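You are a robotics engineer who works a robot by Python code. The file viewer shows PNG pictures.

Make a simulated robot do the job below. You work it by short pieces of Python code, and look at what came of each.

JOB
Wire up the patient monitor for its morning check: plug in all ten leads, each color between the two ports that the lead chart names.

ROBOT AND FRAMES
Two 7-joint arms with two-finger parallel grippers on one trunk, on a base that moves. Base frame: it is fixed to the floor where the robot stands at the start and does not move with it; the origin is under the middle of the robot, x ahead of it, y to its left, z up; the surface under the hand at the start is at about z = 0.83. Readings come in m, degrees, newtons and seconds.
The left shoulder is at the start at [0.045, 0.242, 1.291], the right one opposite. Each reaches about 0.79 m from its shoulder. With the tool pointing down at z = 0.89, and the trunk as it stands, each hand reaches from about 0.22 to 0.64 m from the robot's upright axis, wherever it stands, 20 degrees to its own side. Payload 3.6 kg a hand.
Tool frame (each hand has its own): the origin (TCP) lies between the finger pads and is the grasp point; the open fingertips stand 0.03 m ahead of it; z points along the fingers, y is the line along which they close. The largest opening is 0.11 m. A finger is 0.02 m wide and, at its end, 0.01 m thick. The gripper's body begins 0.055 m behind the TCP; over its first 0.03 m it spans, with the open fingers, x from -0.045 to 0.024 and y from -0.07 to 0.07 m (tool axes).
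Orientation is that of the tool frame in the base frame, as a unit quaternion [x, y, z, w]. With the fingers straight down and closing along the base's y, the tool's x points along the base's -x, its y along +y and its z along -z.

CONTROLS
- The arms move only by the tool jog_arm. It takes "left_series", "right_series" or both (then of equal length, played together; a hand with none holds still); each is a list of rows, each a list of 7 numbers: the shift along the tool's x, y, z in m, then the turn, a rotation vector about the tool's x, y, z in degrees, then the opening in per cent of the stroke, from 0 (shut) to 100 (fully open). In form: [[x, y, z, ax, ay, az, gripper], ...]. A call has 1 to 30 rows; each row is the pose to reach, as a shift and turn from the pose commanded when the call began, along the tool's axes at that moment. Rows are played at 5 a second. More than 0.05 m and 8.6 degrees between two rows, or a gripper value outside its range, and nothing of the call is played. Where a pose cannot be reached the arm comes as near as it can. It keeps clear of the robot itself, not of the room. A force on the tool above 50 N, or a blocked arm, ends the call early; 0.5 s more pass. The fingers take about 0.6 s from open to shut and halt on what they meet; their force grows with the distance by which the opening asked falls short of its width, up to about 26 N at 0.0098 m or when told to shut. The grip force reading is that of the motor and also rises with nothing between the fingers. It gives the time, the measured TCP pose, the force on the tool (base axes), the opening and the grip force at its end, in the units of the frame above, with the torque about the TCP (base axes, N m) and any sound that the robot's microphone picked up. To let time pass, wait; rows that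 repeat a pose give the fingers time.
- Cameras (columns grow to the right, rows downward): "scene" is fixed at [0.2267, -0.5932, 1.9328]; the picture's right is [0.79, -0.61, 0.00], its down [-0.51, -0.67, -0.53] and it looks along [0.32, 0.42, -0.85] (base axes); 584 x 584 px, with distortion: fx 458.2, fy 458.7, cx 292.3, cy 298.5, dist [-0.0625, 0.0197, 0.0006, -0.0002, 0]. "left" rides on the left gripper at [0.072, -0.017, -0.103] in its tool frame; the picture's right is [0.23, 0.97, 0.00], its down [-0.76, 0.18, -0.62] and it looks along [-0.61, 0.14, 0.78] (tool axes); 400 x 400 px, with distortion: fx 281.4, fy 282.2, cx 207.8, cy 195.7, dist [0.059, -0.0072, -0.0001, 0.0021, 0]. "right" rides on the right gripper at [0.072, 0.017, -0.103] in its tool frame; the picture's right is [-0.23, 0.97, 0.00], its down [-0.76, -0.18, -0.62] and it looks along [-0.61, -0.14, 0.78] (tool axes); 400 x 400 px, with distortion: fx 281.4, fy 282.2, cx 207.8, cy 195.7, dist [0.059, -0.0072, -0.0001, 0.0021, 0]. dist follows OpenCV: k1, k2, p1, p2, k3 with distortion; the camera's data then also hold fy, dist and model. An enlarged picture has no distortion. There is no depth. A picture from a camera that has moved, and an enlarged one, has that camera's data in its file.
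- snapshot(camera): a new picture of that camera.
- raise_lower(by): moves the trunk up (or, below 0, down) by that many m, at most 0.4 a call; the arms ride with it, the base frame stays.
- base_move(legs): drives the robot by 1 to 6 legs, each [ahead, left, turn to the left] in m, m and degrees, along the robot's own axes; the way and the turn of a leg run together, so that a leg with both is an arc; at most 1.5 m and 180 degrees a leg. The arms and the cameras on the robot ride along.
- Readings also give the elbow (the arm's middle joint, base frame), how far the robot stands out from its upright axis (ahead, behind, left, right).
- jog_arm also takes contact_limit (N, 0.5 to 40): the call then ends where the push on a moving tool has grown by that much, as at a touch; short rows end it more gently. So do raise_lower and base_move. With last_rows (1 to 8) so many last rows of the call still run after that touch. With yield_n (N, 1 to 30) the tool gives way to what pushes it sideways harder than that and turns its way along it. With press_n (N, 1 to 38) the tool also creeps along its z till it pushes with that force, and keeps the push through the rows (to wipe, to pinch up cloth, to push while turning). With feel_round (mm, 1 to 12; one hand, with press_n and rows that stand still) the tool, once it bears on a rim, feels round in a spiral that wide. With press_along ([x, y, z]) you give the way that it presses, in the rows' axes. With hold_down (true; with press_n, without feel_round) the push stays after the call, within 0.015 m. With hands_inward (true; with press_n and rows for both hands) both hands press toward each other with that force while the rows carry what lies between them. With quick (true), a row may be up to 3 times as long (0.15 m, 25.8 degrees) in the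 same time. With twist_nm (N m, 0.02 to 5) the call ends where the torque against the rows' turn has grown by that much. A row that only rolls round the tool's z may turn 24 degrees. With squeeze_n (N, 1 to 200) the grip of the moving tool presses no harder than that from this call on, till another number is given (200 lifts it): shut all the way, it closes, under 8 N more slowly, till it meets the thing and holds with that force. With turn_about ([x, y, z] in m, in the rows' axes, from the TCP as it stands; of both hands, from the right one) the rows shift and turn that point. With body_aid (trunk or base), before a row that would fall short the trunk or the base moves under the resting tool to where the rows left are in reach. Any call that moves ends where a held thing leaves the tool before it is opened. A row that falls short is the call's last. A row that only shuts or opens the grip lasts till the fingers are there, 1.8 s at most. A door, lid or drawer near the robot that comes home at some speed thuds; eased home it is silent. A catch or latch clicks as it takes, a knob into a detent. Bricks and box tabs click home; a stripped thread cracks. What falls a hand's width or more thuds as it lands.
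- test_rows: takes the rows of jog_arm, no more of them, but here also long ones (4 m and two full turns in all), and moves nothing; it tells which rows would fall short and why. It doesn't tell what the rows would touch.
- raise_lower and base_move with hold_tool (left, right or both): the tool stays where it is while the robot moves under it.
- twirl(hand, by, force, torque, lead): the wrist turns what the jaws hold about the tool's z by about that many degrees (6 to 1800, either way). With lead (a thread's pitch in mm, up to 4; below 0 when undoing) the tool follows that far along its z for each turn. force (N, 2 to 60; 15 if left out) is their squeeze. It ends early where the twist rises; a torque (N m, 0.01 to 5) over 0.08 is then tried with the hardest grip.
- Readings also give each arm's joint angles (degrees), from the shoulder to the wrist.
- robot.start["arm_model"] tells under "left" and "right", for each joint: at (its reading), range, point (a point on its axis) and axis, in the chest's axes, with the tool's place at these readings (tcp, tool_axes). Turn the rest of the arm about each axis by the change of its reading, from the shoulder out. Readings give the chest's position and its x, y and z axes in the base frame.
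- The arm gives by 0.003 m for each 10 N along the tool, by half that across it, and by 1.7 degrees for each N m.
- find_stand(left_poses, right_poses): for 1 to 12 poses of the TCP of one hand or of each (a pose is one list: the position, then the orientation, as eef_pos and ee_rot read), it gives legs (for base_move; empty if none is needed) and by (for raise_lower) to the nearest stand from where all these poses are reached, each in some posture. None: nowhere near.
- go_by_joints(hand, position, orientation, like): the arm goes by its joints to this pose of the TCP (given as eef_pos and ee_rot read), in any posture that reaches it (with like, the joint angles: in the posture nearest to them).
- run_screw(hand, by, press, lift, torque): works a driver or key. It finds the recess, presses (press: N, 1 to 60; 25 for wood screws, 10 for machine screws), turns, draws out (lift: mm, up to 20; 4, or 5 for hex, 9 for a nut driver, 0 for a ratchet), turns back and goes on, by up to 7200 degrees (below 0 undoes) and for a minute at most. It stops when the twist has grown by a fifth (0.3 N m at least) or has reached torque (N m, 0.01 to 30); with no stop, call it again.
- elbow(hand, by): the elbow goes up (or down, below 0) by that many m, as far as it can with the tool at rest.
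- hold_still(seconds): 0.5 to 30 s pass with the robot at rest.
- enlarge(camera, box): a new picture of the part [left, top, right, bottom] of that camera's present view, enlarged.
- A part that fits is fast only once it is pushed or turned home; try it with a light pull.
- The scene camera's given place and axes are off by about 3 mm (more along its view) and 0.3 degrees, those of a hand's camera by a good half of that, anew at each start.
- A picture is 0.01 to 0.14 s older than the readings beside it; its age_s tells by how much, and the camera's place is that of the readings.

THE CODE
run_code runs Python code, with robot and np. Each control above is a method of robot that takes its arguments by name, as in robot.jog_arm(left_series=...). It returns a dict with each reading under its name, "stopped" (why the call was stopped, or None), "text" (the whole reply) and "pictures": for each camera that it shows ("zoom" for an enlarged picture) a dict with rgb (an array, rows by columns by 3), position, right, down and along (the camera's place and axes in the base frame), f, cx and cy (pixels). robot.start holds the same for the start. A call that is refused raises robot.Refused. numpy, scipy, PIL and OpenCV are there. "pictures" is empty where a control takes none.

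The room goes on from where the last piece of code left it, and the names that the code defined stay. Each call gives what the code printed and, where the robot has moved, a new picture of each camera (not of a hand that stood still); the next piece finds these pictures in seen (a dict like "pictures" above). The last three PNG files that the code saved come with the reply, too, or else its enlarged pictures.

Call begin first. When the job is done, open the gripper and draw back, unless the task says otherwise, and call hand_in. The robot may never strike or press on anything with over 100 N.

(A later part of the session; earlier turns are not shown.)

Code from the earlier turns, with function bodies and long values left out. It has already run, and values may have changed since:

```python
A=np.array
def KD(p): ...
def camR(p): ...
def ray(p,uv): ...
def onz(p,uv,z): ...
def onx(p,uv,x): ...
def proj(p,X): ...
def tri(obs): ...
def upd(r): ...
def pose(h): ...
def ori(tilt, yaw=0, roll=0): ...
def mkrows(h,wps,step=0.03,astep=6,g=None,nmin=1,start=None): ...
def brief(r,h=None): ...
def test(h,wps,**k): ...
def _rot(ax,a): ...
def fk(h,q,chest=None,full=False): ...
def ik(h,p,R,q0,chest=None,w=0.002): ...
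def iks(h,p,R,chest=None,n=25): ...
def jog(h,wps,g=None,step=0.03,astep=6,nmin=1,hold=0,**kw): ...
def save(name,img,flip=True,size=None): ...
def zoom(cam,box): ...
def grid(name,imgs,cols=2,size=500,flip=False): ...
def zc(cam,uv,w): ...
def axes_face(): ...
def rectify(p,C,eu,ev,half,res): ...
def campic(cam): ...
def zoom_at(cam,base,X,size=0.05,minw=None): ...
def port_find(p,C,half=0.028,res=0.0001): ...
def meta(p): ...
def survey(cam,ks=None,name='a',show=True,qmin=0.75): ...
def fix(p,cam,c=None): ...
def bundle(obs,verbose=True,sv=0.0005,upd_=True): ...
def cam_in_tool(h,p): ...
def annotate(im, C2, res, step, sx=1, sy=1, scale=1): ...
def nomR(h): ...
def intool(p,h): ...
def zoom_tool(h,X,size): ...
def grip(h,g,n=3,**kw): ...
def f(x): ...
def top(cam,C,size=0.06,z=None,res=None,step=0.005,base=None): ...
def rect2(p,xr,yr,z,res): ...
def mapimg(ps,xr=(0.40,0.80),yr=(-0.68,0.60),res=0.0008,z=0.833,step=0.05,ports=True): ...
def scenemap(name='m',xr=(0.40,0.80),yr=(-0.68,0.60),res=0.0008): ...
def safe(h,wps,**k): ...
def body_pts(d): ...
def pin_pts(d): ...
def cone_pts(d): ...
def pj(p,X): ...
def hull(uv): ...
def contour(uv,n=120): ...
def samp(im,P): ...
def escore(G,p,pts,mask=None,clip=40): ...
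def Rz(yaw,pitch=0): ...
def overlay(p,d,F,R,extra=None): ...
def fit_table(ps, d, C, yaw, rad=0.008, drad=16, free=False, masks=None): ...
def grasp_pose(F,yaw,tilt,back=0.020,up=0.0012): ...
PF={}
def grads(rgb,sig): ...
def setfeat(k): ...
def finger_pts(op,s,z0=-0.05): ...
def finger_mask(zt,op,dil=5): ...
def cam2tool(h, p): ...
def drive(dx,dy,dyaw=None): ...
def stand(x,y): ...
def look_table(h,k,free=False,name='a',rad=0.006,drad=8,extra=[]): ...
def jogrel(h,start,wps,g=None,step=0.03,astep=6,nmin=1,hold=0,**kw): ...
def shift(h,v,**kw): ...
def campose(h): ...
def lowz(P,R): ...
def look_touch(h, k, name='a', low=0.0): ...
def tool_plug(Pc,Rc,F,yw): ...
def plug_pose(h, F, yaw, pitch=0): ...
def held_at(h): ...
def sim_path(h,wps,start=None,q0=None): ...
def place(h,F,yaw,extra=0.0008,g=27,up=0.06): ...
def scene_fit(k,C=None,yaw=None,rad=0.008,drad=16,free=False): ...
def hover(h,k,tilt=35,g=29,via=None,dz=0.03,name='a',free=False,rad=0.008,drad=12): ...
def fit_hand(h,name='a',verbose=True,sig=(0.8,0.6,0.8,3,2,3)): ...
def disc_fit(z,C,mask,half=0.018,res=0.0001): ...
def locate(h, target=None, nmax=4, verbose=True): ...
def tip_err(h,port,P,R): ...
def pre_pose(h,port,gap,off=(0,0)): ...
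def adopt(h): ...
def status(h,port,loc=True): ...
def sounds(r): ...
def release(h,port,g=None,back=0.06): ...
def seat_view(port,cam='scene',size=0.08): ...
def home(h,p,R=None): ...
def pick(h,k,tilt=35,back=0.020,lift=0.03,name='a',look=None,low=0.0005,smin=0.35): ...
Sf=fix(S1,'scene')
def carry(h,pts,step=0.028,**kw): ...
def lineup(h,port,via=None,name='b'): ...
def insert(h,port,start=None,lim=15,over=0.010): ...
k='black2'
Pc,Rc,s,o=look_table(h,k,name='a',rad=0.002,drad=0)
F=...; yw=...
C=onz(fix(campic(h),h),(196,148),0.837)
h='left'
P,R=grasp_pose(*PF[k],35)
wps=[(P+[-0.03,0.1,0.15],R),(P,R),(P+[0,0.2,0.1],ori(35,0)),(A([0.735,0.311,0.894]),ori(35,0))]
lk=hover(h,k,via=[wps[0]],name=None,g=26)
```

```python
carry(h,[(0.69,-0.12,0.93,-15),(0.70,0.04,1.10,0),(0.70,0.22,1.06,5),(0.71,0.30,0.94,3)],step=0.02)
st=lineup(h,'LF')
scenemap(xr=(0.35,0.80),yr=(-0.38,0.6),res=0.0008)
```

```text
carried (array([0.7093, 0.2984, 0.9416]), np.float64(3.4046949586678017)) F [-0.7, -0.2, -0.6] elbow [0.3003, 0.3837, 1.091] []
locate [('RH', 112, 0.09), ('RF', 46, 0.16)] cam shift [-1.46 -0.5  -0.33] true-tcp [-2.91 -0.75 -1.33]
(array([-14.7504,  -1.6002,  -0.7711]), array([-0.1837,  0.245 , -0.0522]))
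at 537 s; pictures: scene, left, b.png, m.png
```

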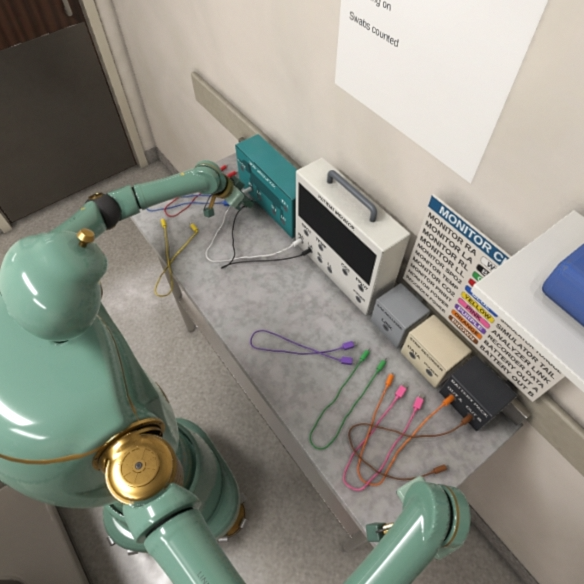

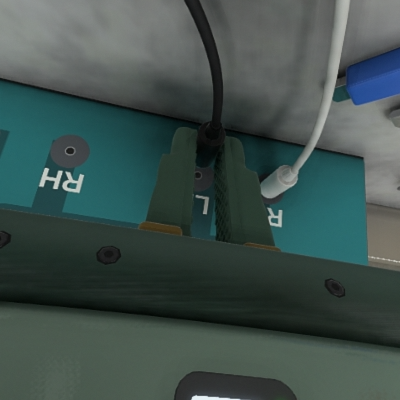

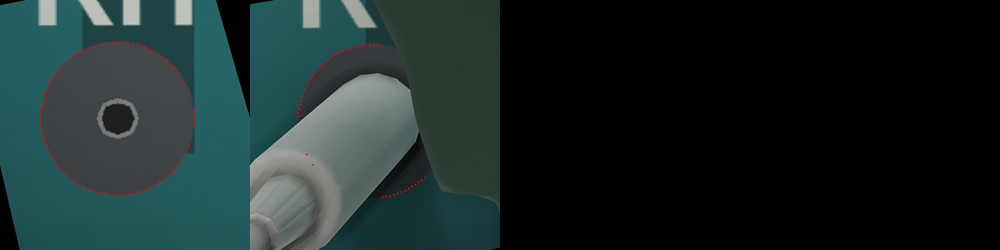

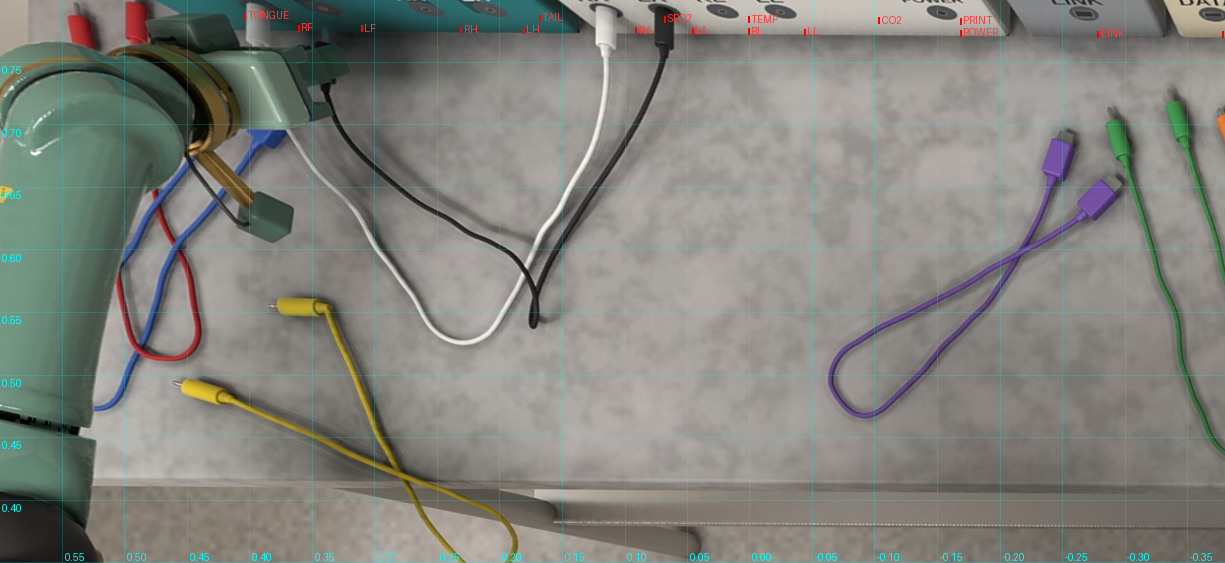

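```python
ok=insert(h,'LF',st);print(ok)
if ok:
    release(h,'LF');safe(h,[((0.58,0.3,1.05),ori(30,0))],hold=1)
    grid('a',[seat_view('LF'),seat_view('LA')],size=500)
```

```text
tip [-3.44 -0.64  0.85] body gap 16.74 ang [-0.2  0.2 -0. ] n 2 F [0.0, -0.3, 0.0] M [-0.02, -0.04, -0.03] open 0.0121
tip [-2.78  0.96 -0.58] body gap 16.08 ang [ 0.4 -0.3  0.3] n 2 F [0.3, 0.6, 0.2] M [0.04, -0.05, 0.0] open 0.0121
tip [ 4.22 -0.02 -0.19] body gap 9.08 ang [-0.3 -0.2 -0.4] n 2 F [-4.3, 0.0, 0.8] M [-0.03, 0.07, 0.0] open 0.0121
STOPPED: stopped in row 26 (left hand): the force on the tool changed by as much as was asked; the commanded pose now lies on the row's line, as far along as the tool got
tip [13.94 -0.08 -0.36] body gap -0.64 ang [-0.5 -0.7 -0.3] n 2 F [-8.1, -0.4, 0.4] M [0.0, 0.14, 0.02] open 0.0121
['heard: snap']
True
released LF black2 []
at 554 s; pictures: scene, left, a.png
```

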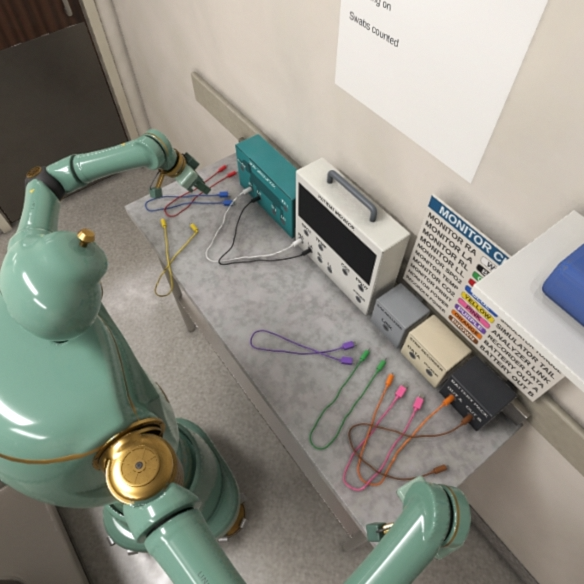

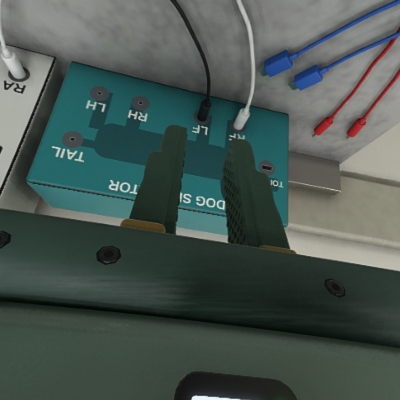

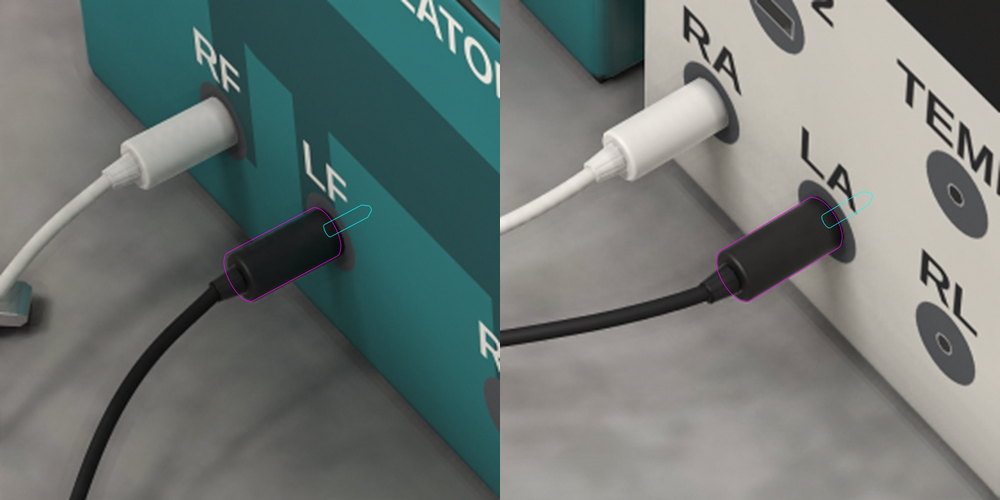

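```python
for uv in[(155,160),(143,168),(60,205),(5,228)]: print(onz(Sf,uv,0))
safe('left',[((0.54,0.36,1.08),ori(30,0))])
stand(0.06,0.0)
h='right';k='green1';scene_fit(k);scene_fit('green2')
lk=hover(h,k,via=[((0.55,-0.4,1.05),ori(30,5))],name=None,g=26)
pick(h,k,look=lk)
carry(h,[(0.71,-0.27,0.98,15),(0.70,-0.15,1.07,20),(0.70,-0.02,1.0,15)],step=0.02)
st=lineup(h,'RL')
```

```text
[0.8908 1.7151 0.    ]
[0.7976 1.6958 0.    ]
[0.2655 1.7166 0.    ]
[-0.0561  1.7437  0.    ]
base [0.0602, 0.0018, -0.1] None [0.503, 0.315, 0.615, 0.625]
scene green1 [ 0.7    -0.2917  0.8368] 16.9 0.81
scene green2 [ 0.7146 -0.3396  0.8368] 16.9 0.8
green1 F [ 0.7002 -0.2914  0.8368] yaw 17.0 score 0.77 moved [0.2 0.3 0. ] cam-tcp [-1.4  0.5  0.9] [0.02 0.02 0.01]
touch low tcp 0.0004 dz 0.0001 [ 0.6999 -0.293   0.8368] 17.1 0.72
open 0.0122 F [-0.5, 0.2, 0.3]
in hand green1 dx,dy,dz,pitch,yaw,roll [ 0.48 -0.16  0.17  1.21  0.48  0.  ] score 0.47 open 0.0122
carried (array([ 0.6997, -0.0196,  0.9971]), np.float64(15.169886951969298)) F [0.8, 0.0, 0.8] elbow [0.4347, -0.3144, 1.1616] []
locate [('LL', 50, 0.04), ('LA', 91, 0.05), ('RA', 96, 0.04)] cam shift [-1.12 -0.03  0.29] true-tcp [-2.05 -0.47 -0.58]
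(array([-14.4875,   0.0608,  -0.2199]), array([-0.0704,  0.2495,  0.0368]))
at 574 s; pictures: scene, right, left, a.png, b.png
```

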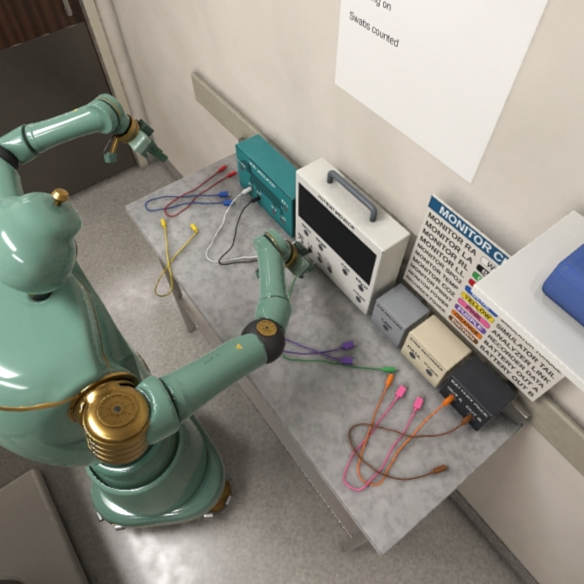

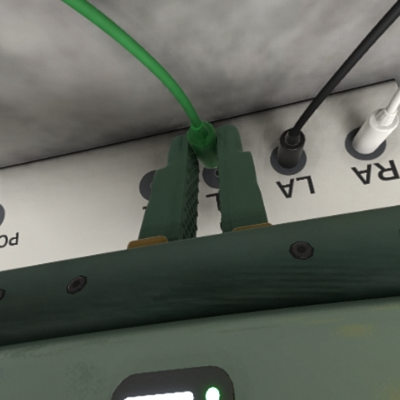

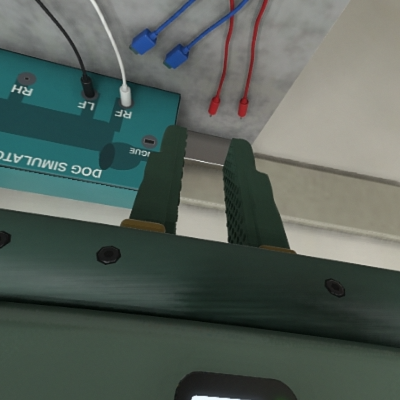

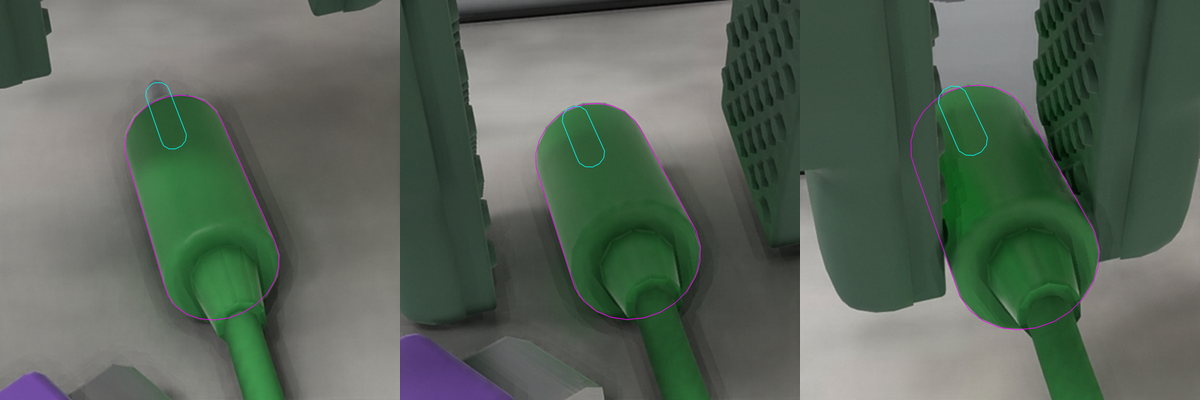

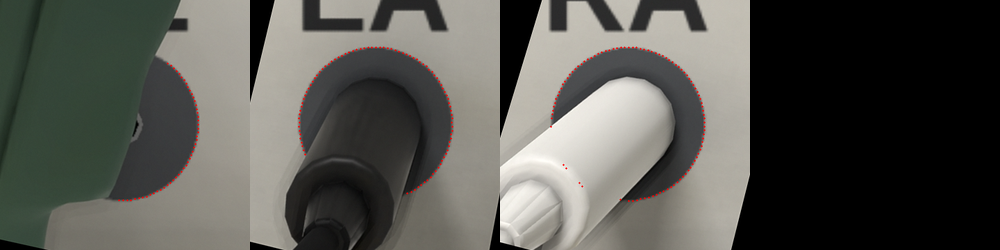

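```python
ok=insert(h,'RL',st);print(ok)
if ok:
    release(h,'RL');safe(h,[((0.58,-0.2,1.06),ori(30,0)),((0.46,-0.56,1.1),ori(12,-10))],hold=1)
    scenemap(xr=(0.38,0.80),yr=(-0.5,0.12),res=0.0005)
```

```text
tip [-3.01 -0.96  1.22] body gap 16.31 ang [-0.1  0.2  0. ] n 3 F [0.6, 0.2, 0.0] M [0.01, 0.01, 0.02] open 0.0122
tip [-3.17 -0.17 -0.38] body gap 16.47 ang [-0.1 -0.5 -0. ] n 3 F [0.3, -1.0, -0.5] M [-0.02, -0.04, -0.02] open 0.0122
tip [ 4.87 -0.16 -0.5 ] body gap 8.43 ang [-0.1 -0.2  0.1] n 3 F [-3.8, -1.1, -3.8] M [-0.02, 0.23, -0.05] open 0.0122
STOPPED: stopped in row 25 (right hand): the force on the tool changed by as much as was asked; the commanded pose now lies on the row's line, as far along as the tool got
tip [14.93 -0.09 -0.62] body gap -1.63 ang [-0.3 -0.5 -0.1] n 2 F [-7.7, -2.3, 0.5] M [-0.05, 0.15, -0.04] open 0.0122
['heard: snap']
True
released RL green1 []
at 595 s; pictures: scene, right, m.png
```

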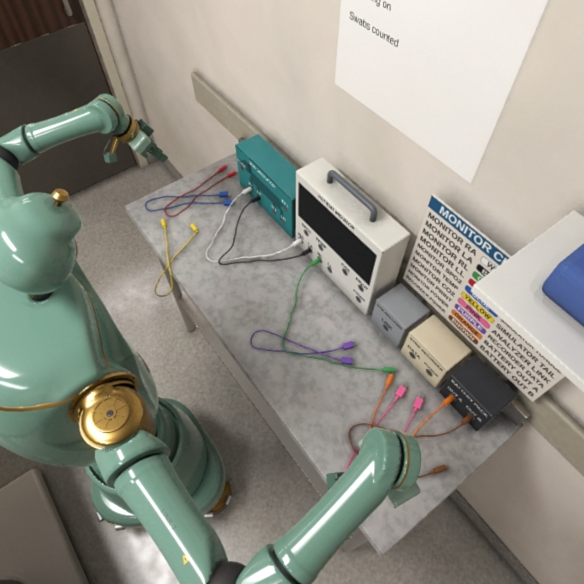

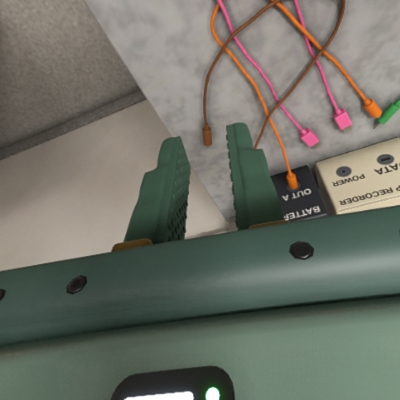

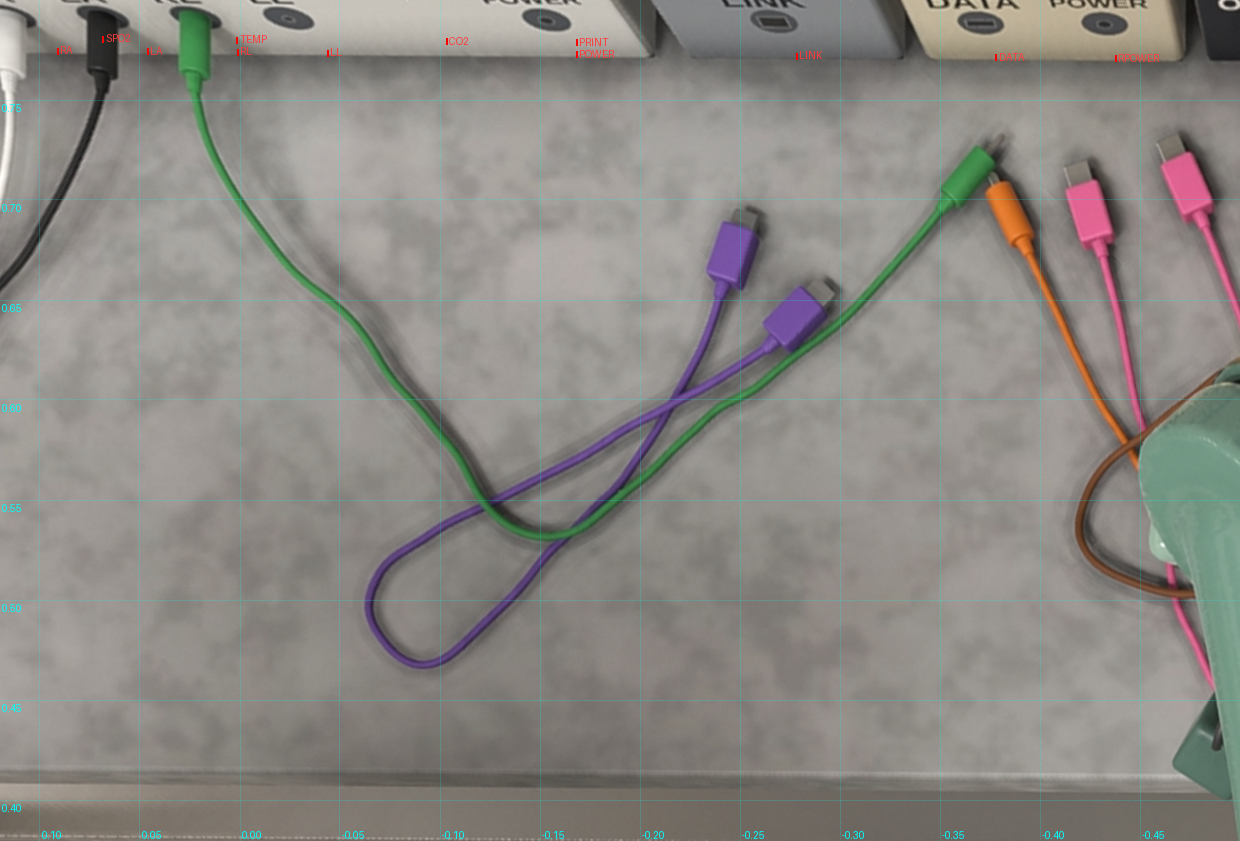

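```python
k='green2';scene_fit(k,C=(0.711,-0.364),yaw=-42,rad=0.005);scene_fit('orange1',rad=0.005)
F,yw=PF[k];P,R=grasp_pose(F,yw,0,back=0.038,up=0.035)
safe(h,[((0.58,-0.42,1.05),ori(10,-25)),(P+[0,0,0.04],R),(P,R)],g=19,hold=1)
lk=look_table(h,k,name=None,rad=0.004,drad=4)
pick(h,k,tilt=0,back=0.038,look=lk,lift=0.02)
carry(h,[(0.715,-0.335,0.86,-20)],step=0.01)
```

```text
scene green2 [ 0.7208 -0.3737  0.8368] -39.9 0.79
scene orange1 [ 0.7038 -0.3796  0.8368] 25.8 0.89
green2 F [ 0.7216 -0.3744  0.8368] yaw -39.8 score 0.61 moved [ 0.8 -0.7  0. ] cam-tcp [ 1.5 -0.3 -0.8] [ 0.13  0.04 -0.03]
touch low tcp 0.0010 dz 0.0006 [ 0.7217 -0.3746  0.8368] -40.1 0.68
open 0.0121 F [-0.2, -0.1, -0.2]
in hand green2 dx,dy,dz,pitch,yaw,roll [ 0.55  0.21  0.43  1.08  0.57 -0.01] score 0.31 open 0.0121
carried (array([ 0.7146, -0.3354,  0.8612]), np.float64(-20.03584932850024)) F [1.1, -0.2, -0.2] elbow [0.4038, -0.3756, 1.1166] []
at 608 s; pictures: scene, right, a.png
```

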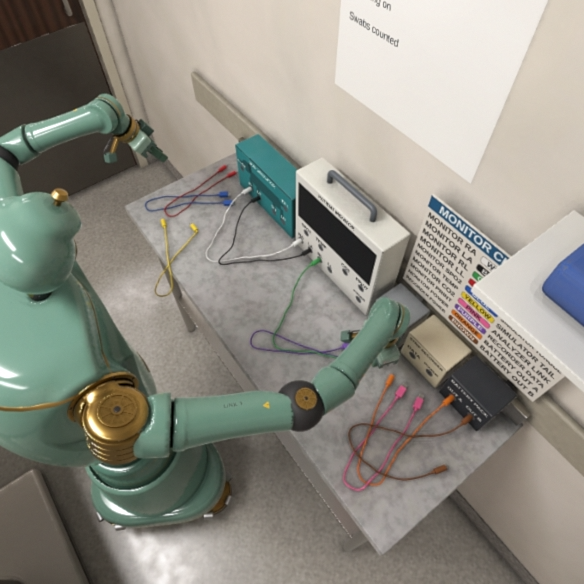

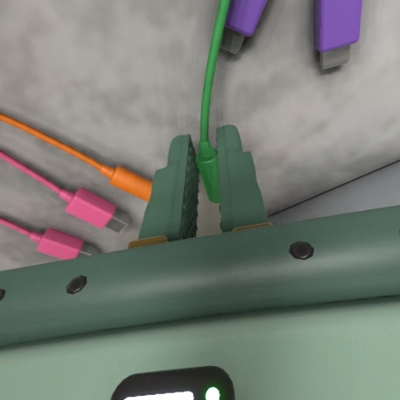

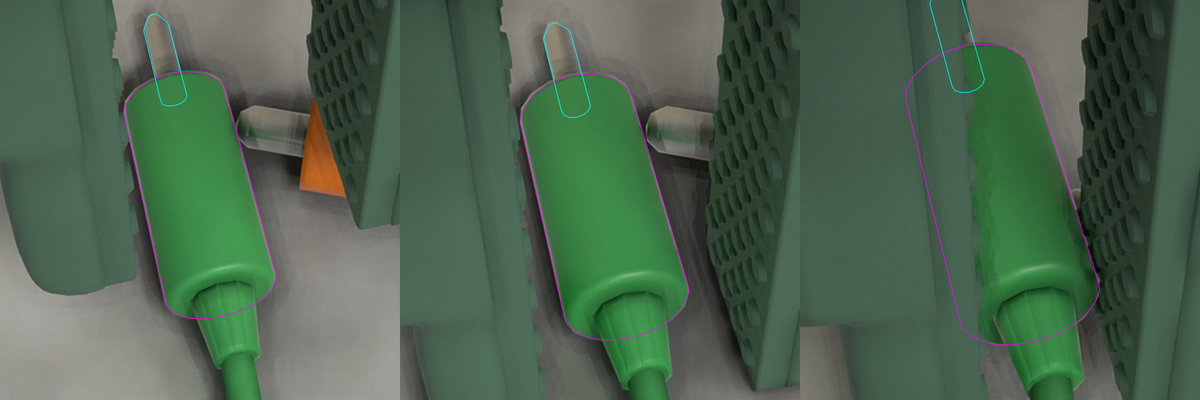

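```python
place(h,(0.712,-0.333),-25,g=22,up=0.04)
look_table(h,k,name=None,rad=0.012,drad=20)
lk=hover(h,k,name=None,g=26)
pick(h,k,look=lk)
carry(h,[(0.70,-0.29,0.98,-15),(0.68,-0.12,1.12,0)],step=0.02)
safe('left',[((0.52,0.50,1.10),ori(30,0))])
stand(0.06,0.25)
carry(h,[(0.70,0.20,1.03,5),(0.71,0.228,0.94,3)],step=0.02)
st=lineup(h,'RH')
```

```text
green2 F [ 0.7085 -0.3427  0.8368] yaw -36.3 score 0.82 moved [-6.  -8.7  0. ] cam-tcp [ 1.1 -1.7 -1. ] [0.03 0.04 0.09]
green2 F [ 0.7061 -0.3415  0.8368] yaw -36.3 score 0.72 moved [-2.4  1.2  0. ] cam-tcp [-0.1 -1.1 -0.8] [-0.01  0.01  0.12]
touch low tcp -0.0001 dz -0.0000 [ 0.707  -0.3433  0.8368] -36.4 0.7
open 0.0122 F [-0.3, -0.2, -0.2]
in hand green2 dx,dy,dz,pitch,yaw,roll [ 0.64  0.07  0.39  0.67 -0.04 -0.  ] score 0.43 open 0.0122
carried (array([ 0.6819, -0.1218,  1.1208]), np.float64(-0.04040598297175208)) F [-0.5, -0.8, -0.2] elbow [0.4134, -0.373, 1.2289] []
base [0.0585, 0.2485, -0.3] None [0.618, 0.315, 0.614, 0.437]
carried (array([0.7102, 0.2271, 0.9398]), np.float64(2.8652576918852017)) F [-0.1, -0.1, -0.7] elbow [0.4338, -0.0335, 1.1281] []
locate [('LH', 68, 0.07), ('LF', 94, 0.06), ('RA', 92, 0.08)] cam shift [-0.89 -0.55  0.41] true-tcp [-1.17 -0.93  0.69]
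(array([-13.7124,   0.5273,  -0.3265]), array([ 0.5181, -0.0533,  0.0924]))
at 635 s; pictures: scene, right, left, a.png, b.png
```

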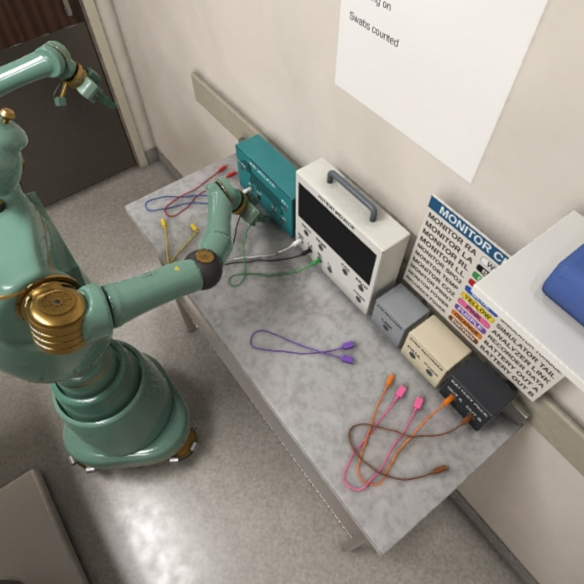

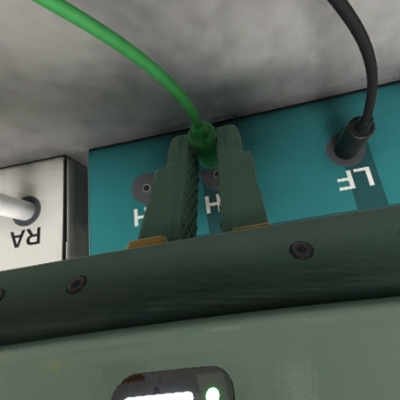

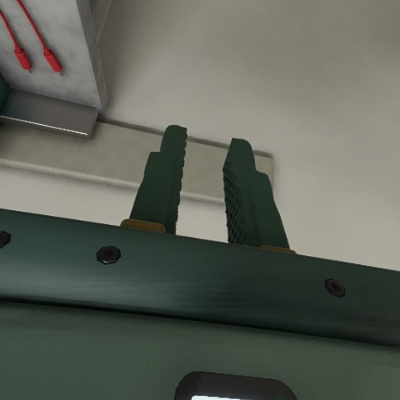

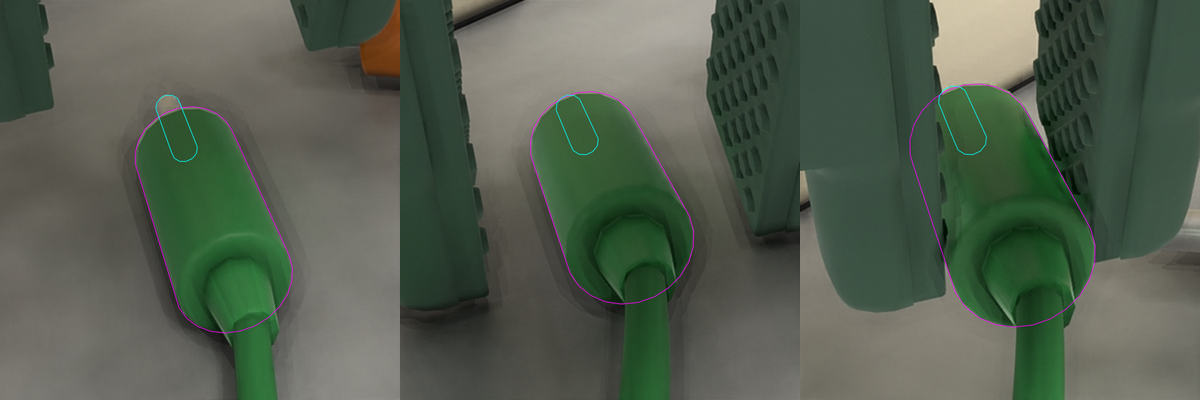

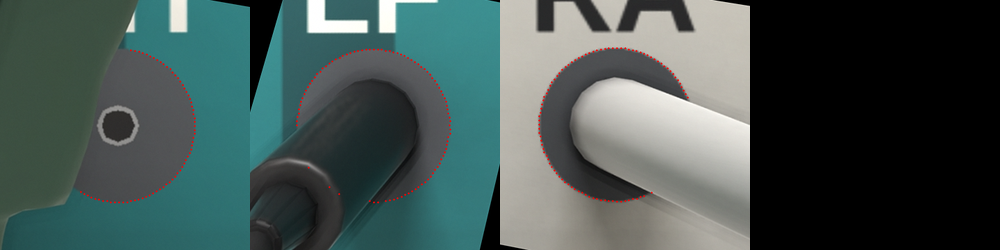

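```python
ok=insert(h,'RH',st);print(ok)
if ok:
    release(h,'RH');safe(h,[((0.58,0.05,1.06),ori(30,0)),((0.50,-0.28,1.1),ori(15,-10))],hold=1)
    scenemap(xr=(0.33,0.82),yr=(-0.12,0.6),res=0.0006)
```

```text
tip [-3.8  -0.12  0.04] body gap 17.10 ang [-0.7 -0.1  0.1] n 2 F [-0.1, 0.2, 0.3] M [0.01, 0.0, -0.01] open 0.0122
tip [ 4.68  0.34 -0.09] body gap 8.62 ang [ 0.5  0.  -0.4] n 2 F [-4.6, 0.3, -2.0] M [-0.02, 0.12, -0.02] open 0.0122
STOPPED: stopped in row 25 (right hand): the force on the tool changed by as much as was asked; the commanded pose now lies on the row's line, as far along as the tool got
tip [13.83  0.22 -0.09] body gap -0.53 ang [ 0.1 -0.4 -0.2] n 2 F [-5.5, -2.0, 0.2] M [0.01, 0.14, -0.07] open 0.0122
['heard: snap']
True
released RH green2 []
at 655 s; pictures: scene, right, m.png
```

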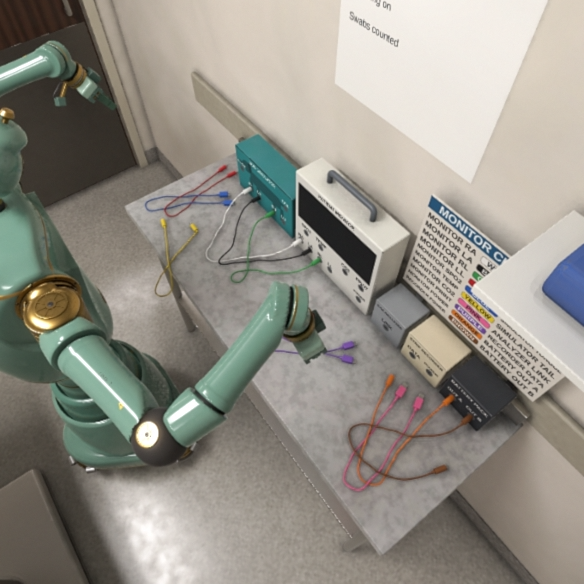

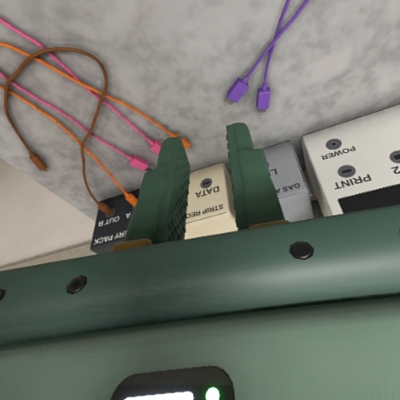

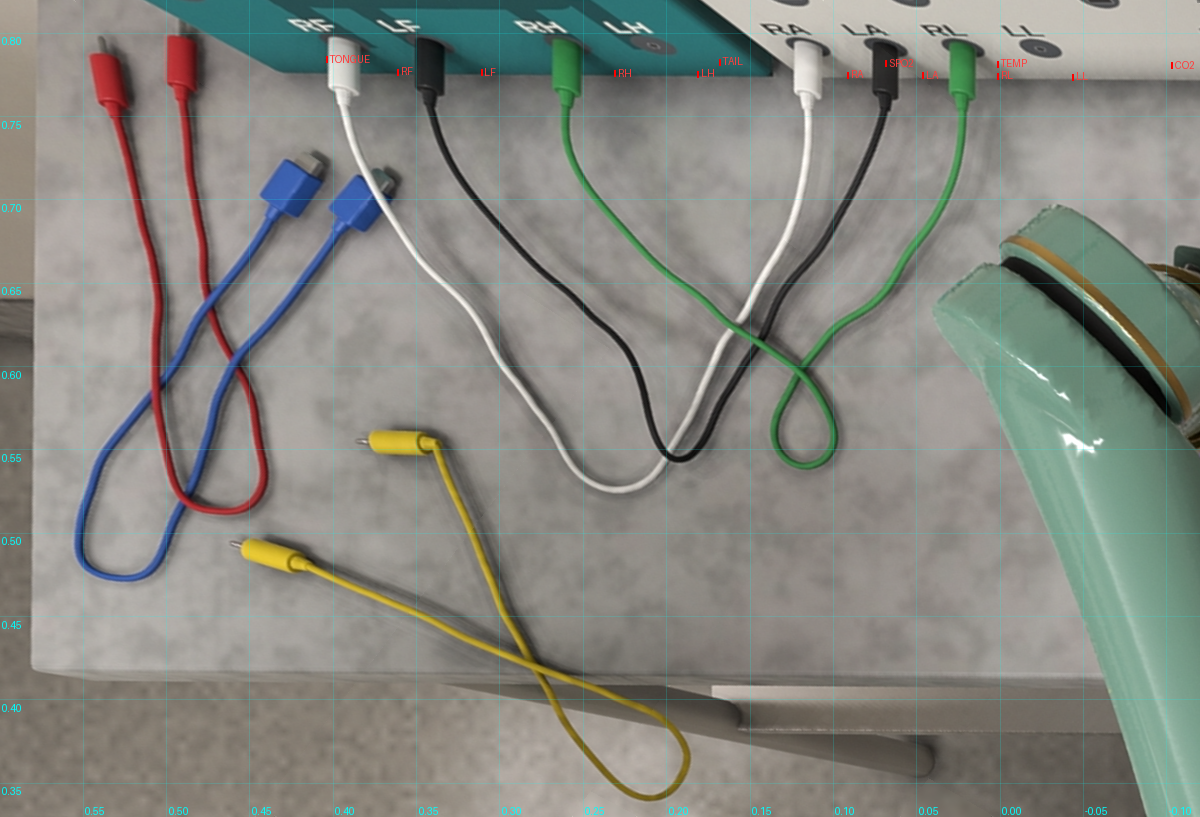

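```python
stand(0.06,0.15)
h='left';k='red1';scene_fit(k);scene_fit('red2')
F,yw=PF[k];P,R=grasp_pose(F,yw,35);wps=[(P+[0,0,0.08],R),(P,R)];print(test(h,wps));sim_path(h,wps)
lk=hover(h,k,name=None,g=26)
pick(h,k,look=lk)
carry(h,[(0.73,0.52,0.96,5),(0.70,0.42,1.03,-15),(0.70,0.28,1.01,-25)],step=0.02)
```

```text
base [0.0625, 0.1508, 0.1] None [0.483, 0.315, 0.613, 0.616]
scene red1 [0.7833 0.533  0.8368] 10.9 0.85
scene red2 [0.7941 0.487  0.8368] -0.5 0.84
every row is in reach
[0.755  0.5276 0.9407] [ 68.  38. -51.  64.  65. -77.  52.] 0.0 elbow [0.36 0.56 1.08]
[0.755  0.5276 0.8607] [ 61.  33. -46.  55.  56. -66.  45.] 0.0 elbow [0.36 0.54 1.04]
red1 F [0.7844 0.5353 0.8368] yaw 10.8 score 0.81 moved [1.1 2.3 0. ] cam-tcp [-1.2 -0.1  0.5] [-0.05  0.13  0.02]
touch low tcp 0.0010 dz 0.0004 [0.7842 0.5346 0.8368] 10.9 0.79
open 0.0122 F [0.0, 0.3, -0.5]
in hand red1 dx,dy,dz,pitch,yaw,roll [ 0.78 -0.05  0.81  0.46 -0.19 -0.01] score 0.51 open 0.0122
carried (array([0.703 , 0.2815, 1.0119]), np.float64(-24.872145950051333)) F [-0.3, -0.3, 0.0] elbow [0.3866, 0.5384, 1.0897] []
at 672 s; pictures: scene, right, left, a.png
```

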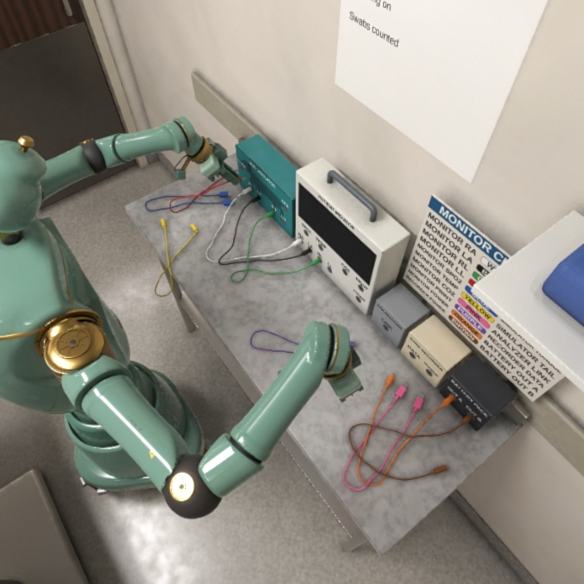

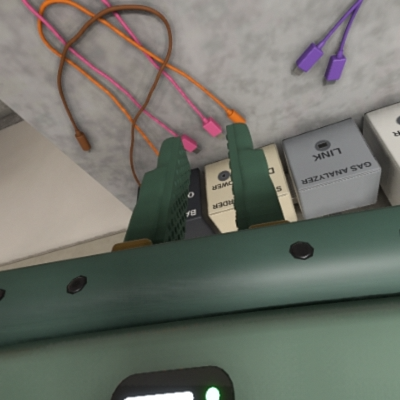

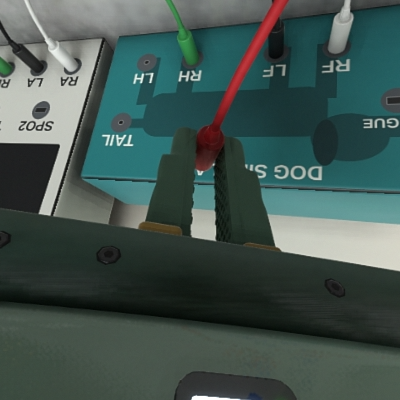

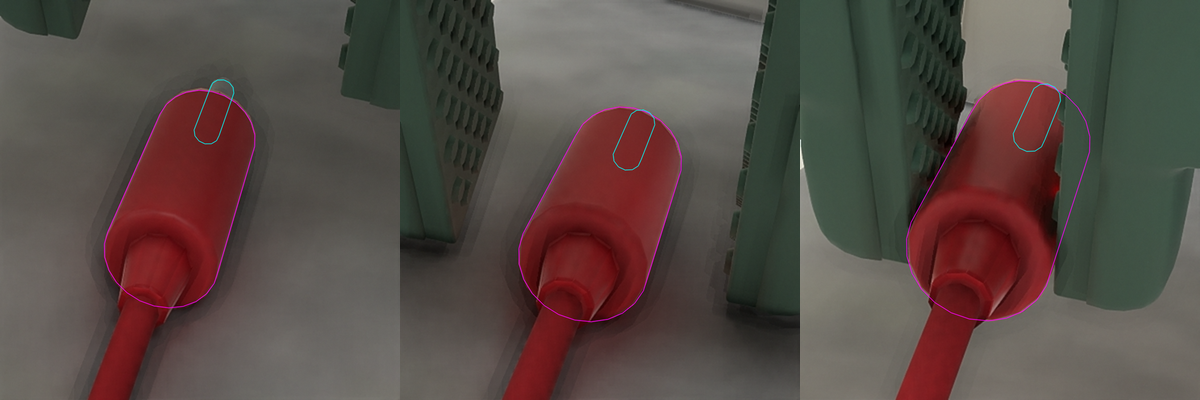

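```python
carry(h,[(0.705,0.20,0.95,-15)],step=0.015)
st=lineup(h,'LH')
scenemap(xr=(0.40,0.82),yr=(0.0,0.6),res=0.0006)
```

```text
carried (array([0.7031, 0.2007, 0.9495]), np.float64(-14.898052060920763)) F [0.8, 0.6, 0.2] elbow [0.4064, 0.466, 1.0575] []
locate [('RH', 42, 0.09), ('RA', 93, 0.28), ('LF', 93, 0.25)] cam shift [0.04 0.74 0.66] true-tcp [-2.76  0.51 -0.62]
(array([-13.7715,  -0.474 ,  -0.5505]), array([-0.2983, -0.0012,  0.0197]))
at 676 s; pictures: scene, left, b.png, m.png
```

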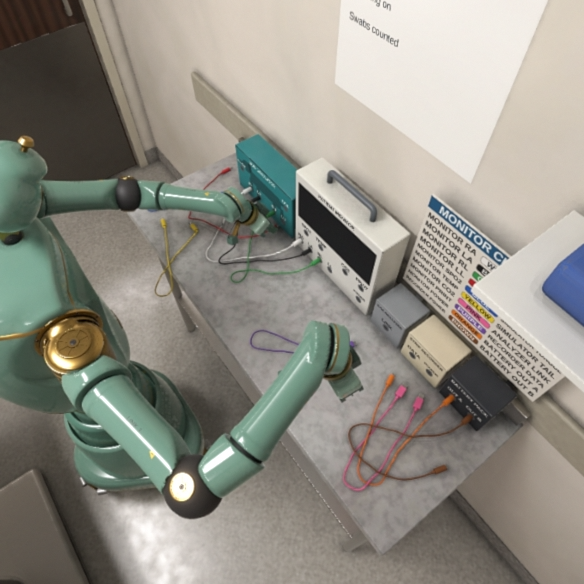

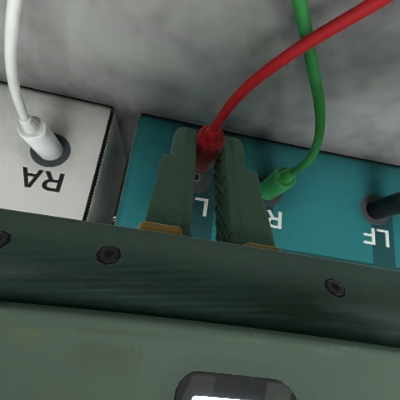

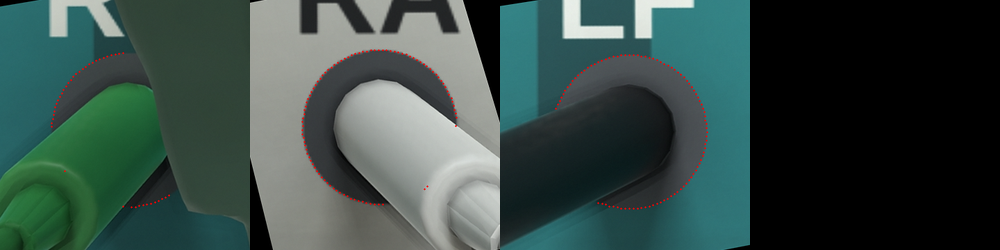

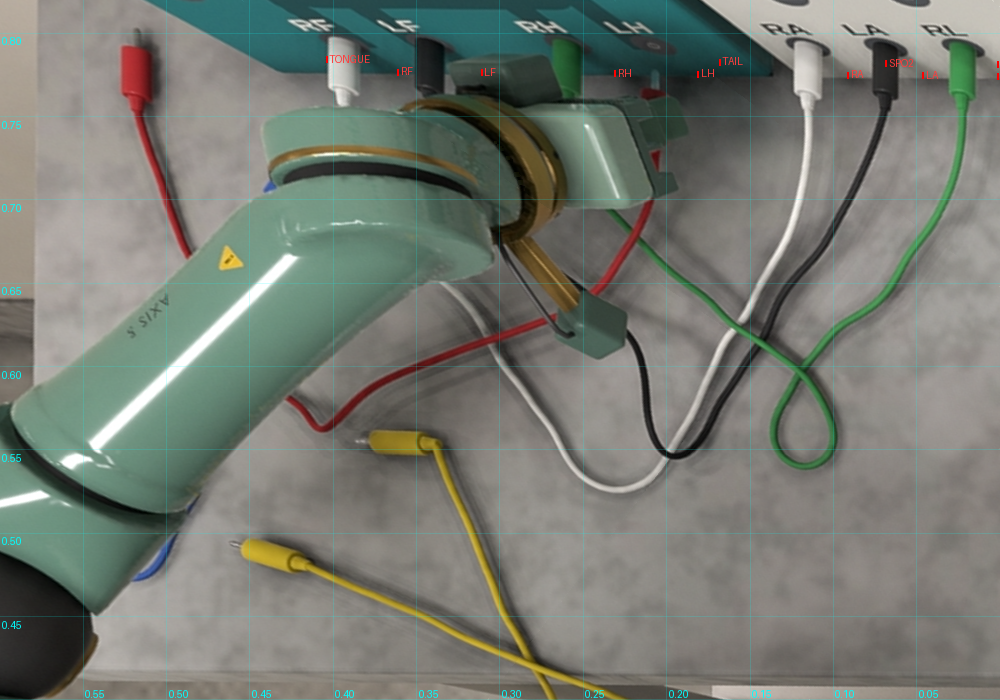

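```python
ok=insert(h,'LH',st);print(ok)
if ok:
    release(h,'LH');safe(h,[((0.58,0.45,1.06),ori(30,0)),((0.52,0.70,1.1),ori(25,0))],hold=1)
    scenemap(xr=(0.40,0.82),yr=(0.1,0.6),res=0.0005)
```

```text
tip [-3.34 -0.63  0.19] body gap 16.64 ang [ 0.2 -0.1  0.2] n 2 F [0.3, -0.5, 0.1] M [0.02, 0.01, -0.03] open 0.0122
tip [ 3.87  0.22 -0.07] body gap 9.43 ang [ 0.3 -0.1 -0.1] n 2 F [-3.9, -0.1, -3.2] M [0.01, 0.23, 0.0] open 0.0122
STOPPED: stopped in row 27 (left hand): the force on the tool changed by as much as was asked; the commanded pose now lies on the row's line, as far along as the tool got
tip [14.05  0.23  0.02] body gap -0.75 ang [ 0.2 -0.4  0.1] n 2 F [-7.4, 0.3, -1.2] M [0.02, 0.2, 0.01] open 0.0122
['heard: snap']
True
released LH red1 []
at 696 s; pictures: scene, left, m.png
```

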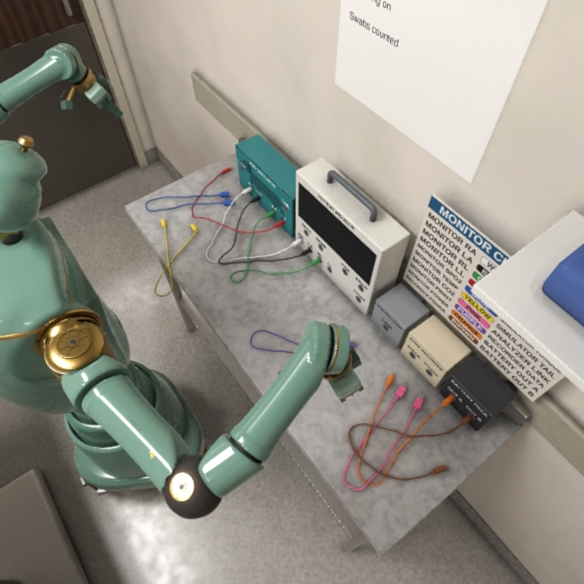

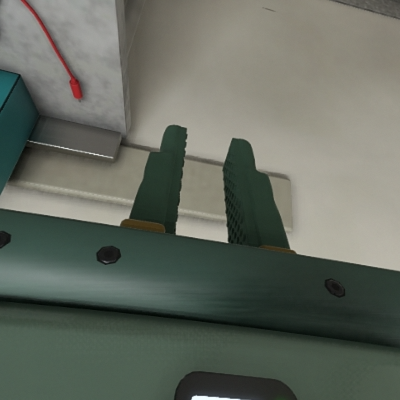

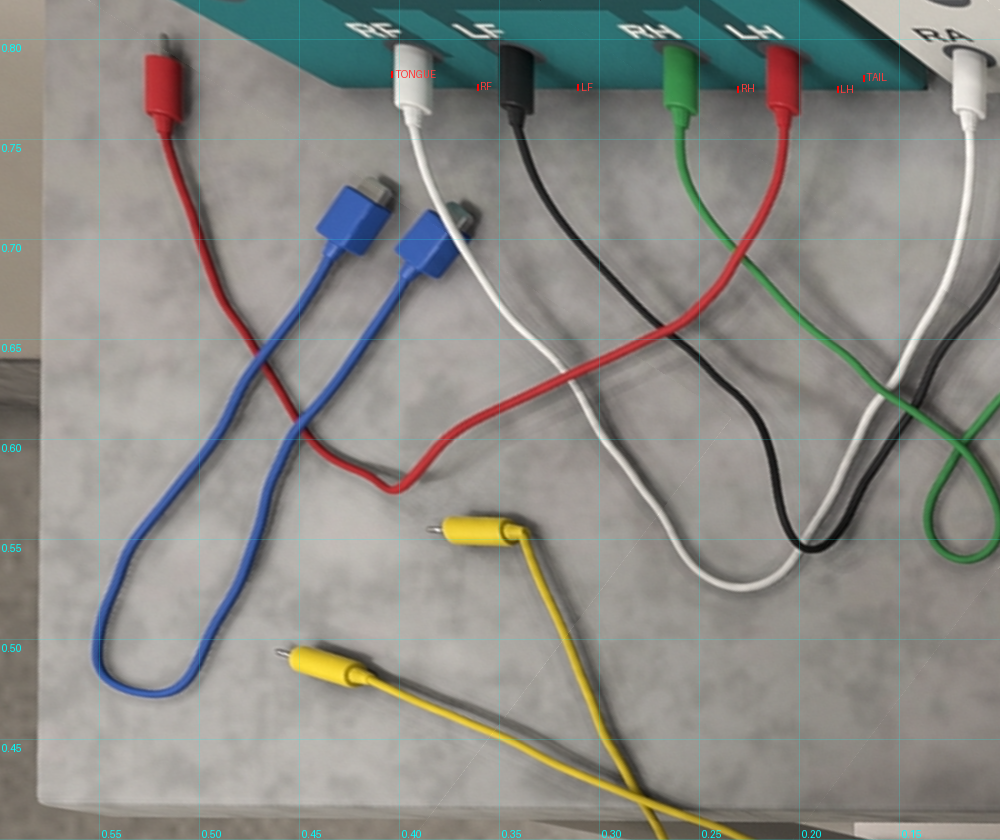

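```python
scene_fit('red2',C=(0.775,0.517),yaw=0)
k='blue1';scene_fit(k,rad=0.004)
lk=hover(h,k,via=[((0.58,0.55,1.05),ori(30,-15))],name=None,g=26)
pick(h,k,look=lk,back=0.019)
carry(h,[(0.715,0.43,0.90,-28),(0.735,0.545,0.90,0),(0.738,0.553,0.862,3)],step=0.012)
place(h,(0.738,0.553),3,g=22,up=0.07)
k='blue2'
lk=hover(h,k,via=[(A([0.66,0.44,0.96]),ori(35,-30))],name='b',g=23,dz=0.04)
```

```text
scene red2 [0.7879 0.5139 0.8368] 0.3 0.85
scene blue1 [0.7194 0.4124 0.8362] -34.0 0.86
blue1 F [0.7203 0.4133 0.8362] yaw -34.2 score 0.73 moved [0.9 0.9 0. ] cam-tcp [-1.  -1.2 -0.2] [-0.01 -0.03 -0.16]
touch low tcp 0.0009 dz -0.0007 [0.7222 0.412  0.8362] -34.3 0.69
open 0.0159 F [0.4, -0.8, -0.1]
in hand blue1 dx,dy,dz,pitch,yaw,roll [-0.42  0.18 -0.15  1.42  1.57 -0.39] score 0.57 open 0.0159
carried (array([0.7385, 0.5527, 0.8633]), np.float64(2.6466448174659605)) F [0.8, -0.5, 0.8] elbow [0.3142, 0.5882, 1.0303] []
blue2 F [0.7079 0.3735 0.8362] yaw -37.3 score 0.8 moved [0.3 1.9 0.2] cam-tcp [-0.  -0.9 -0.3] [ 0.07 -0.04 -0.01]
at 718 s; pictures: scene, left, a.png, b.png
```

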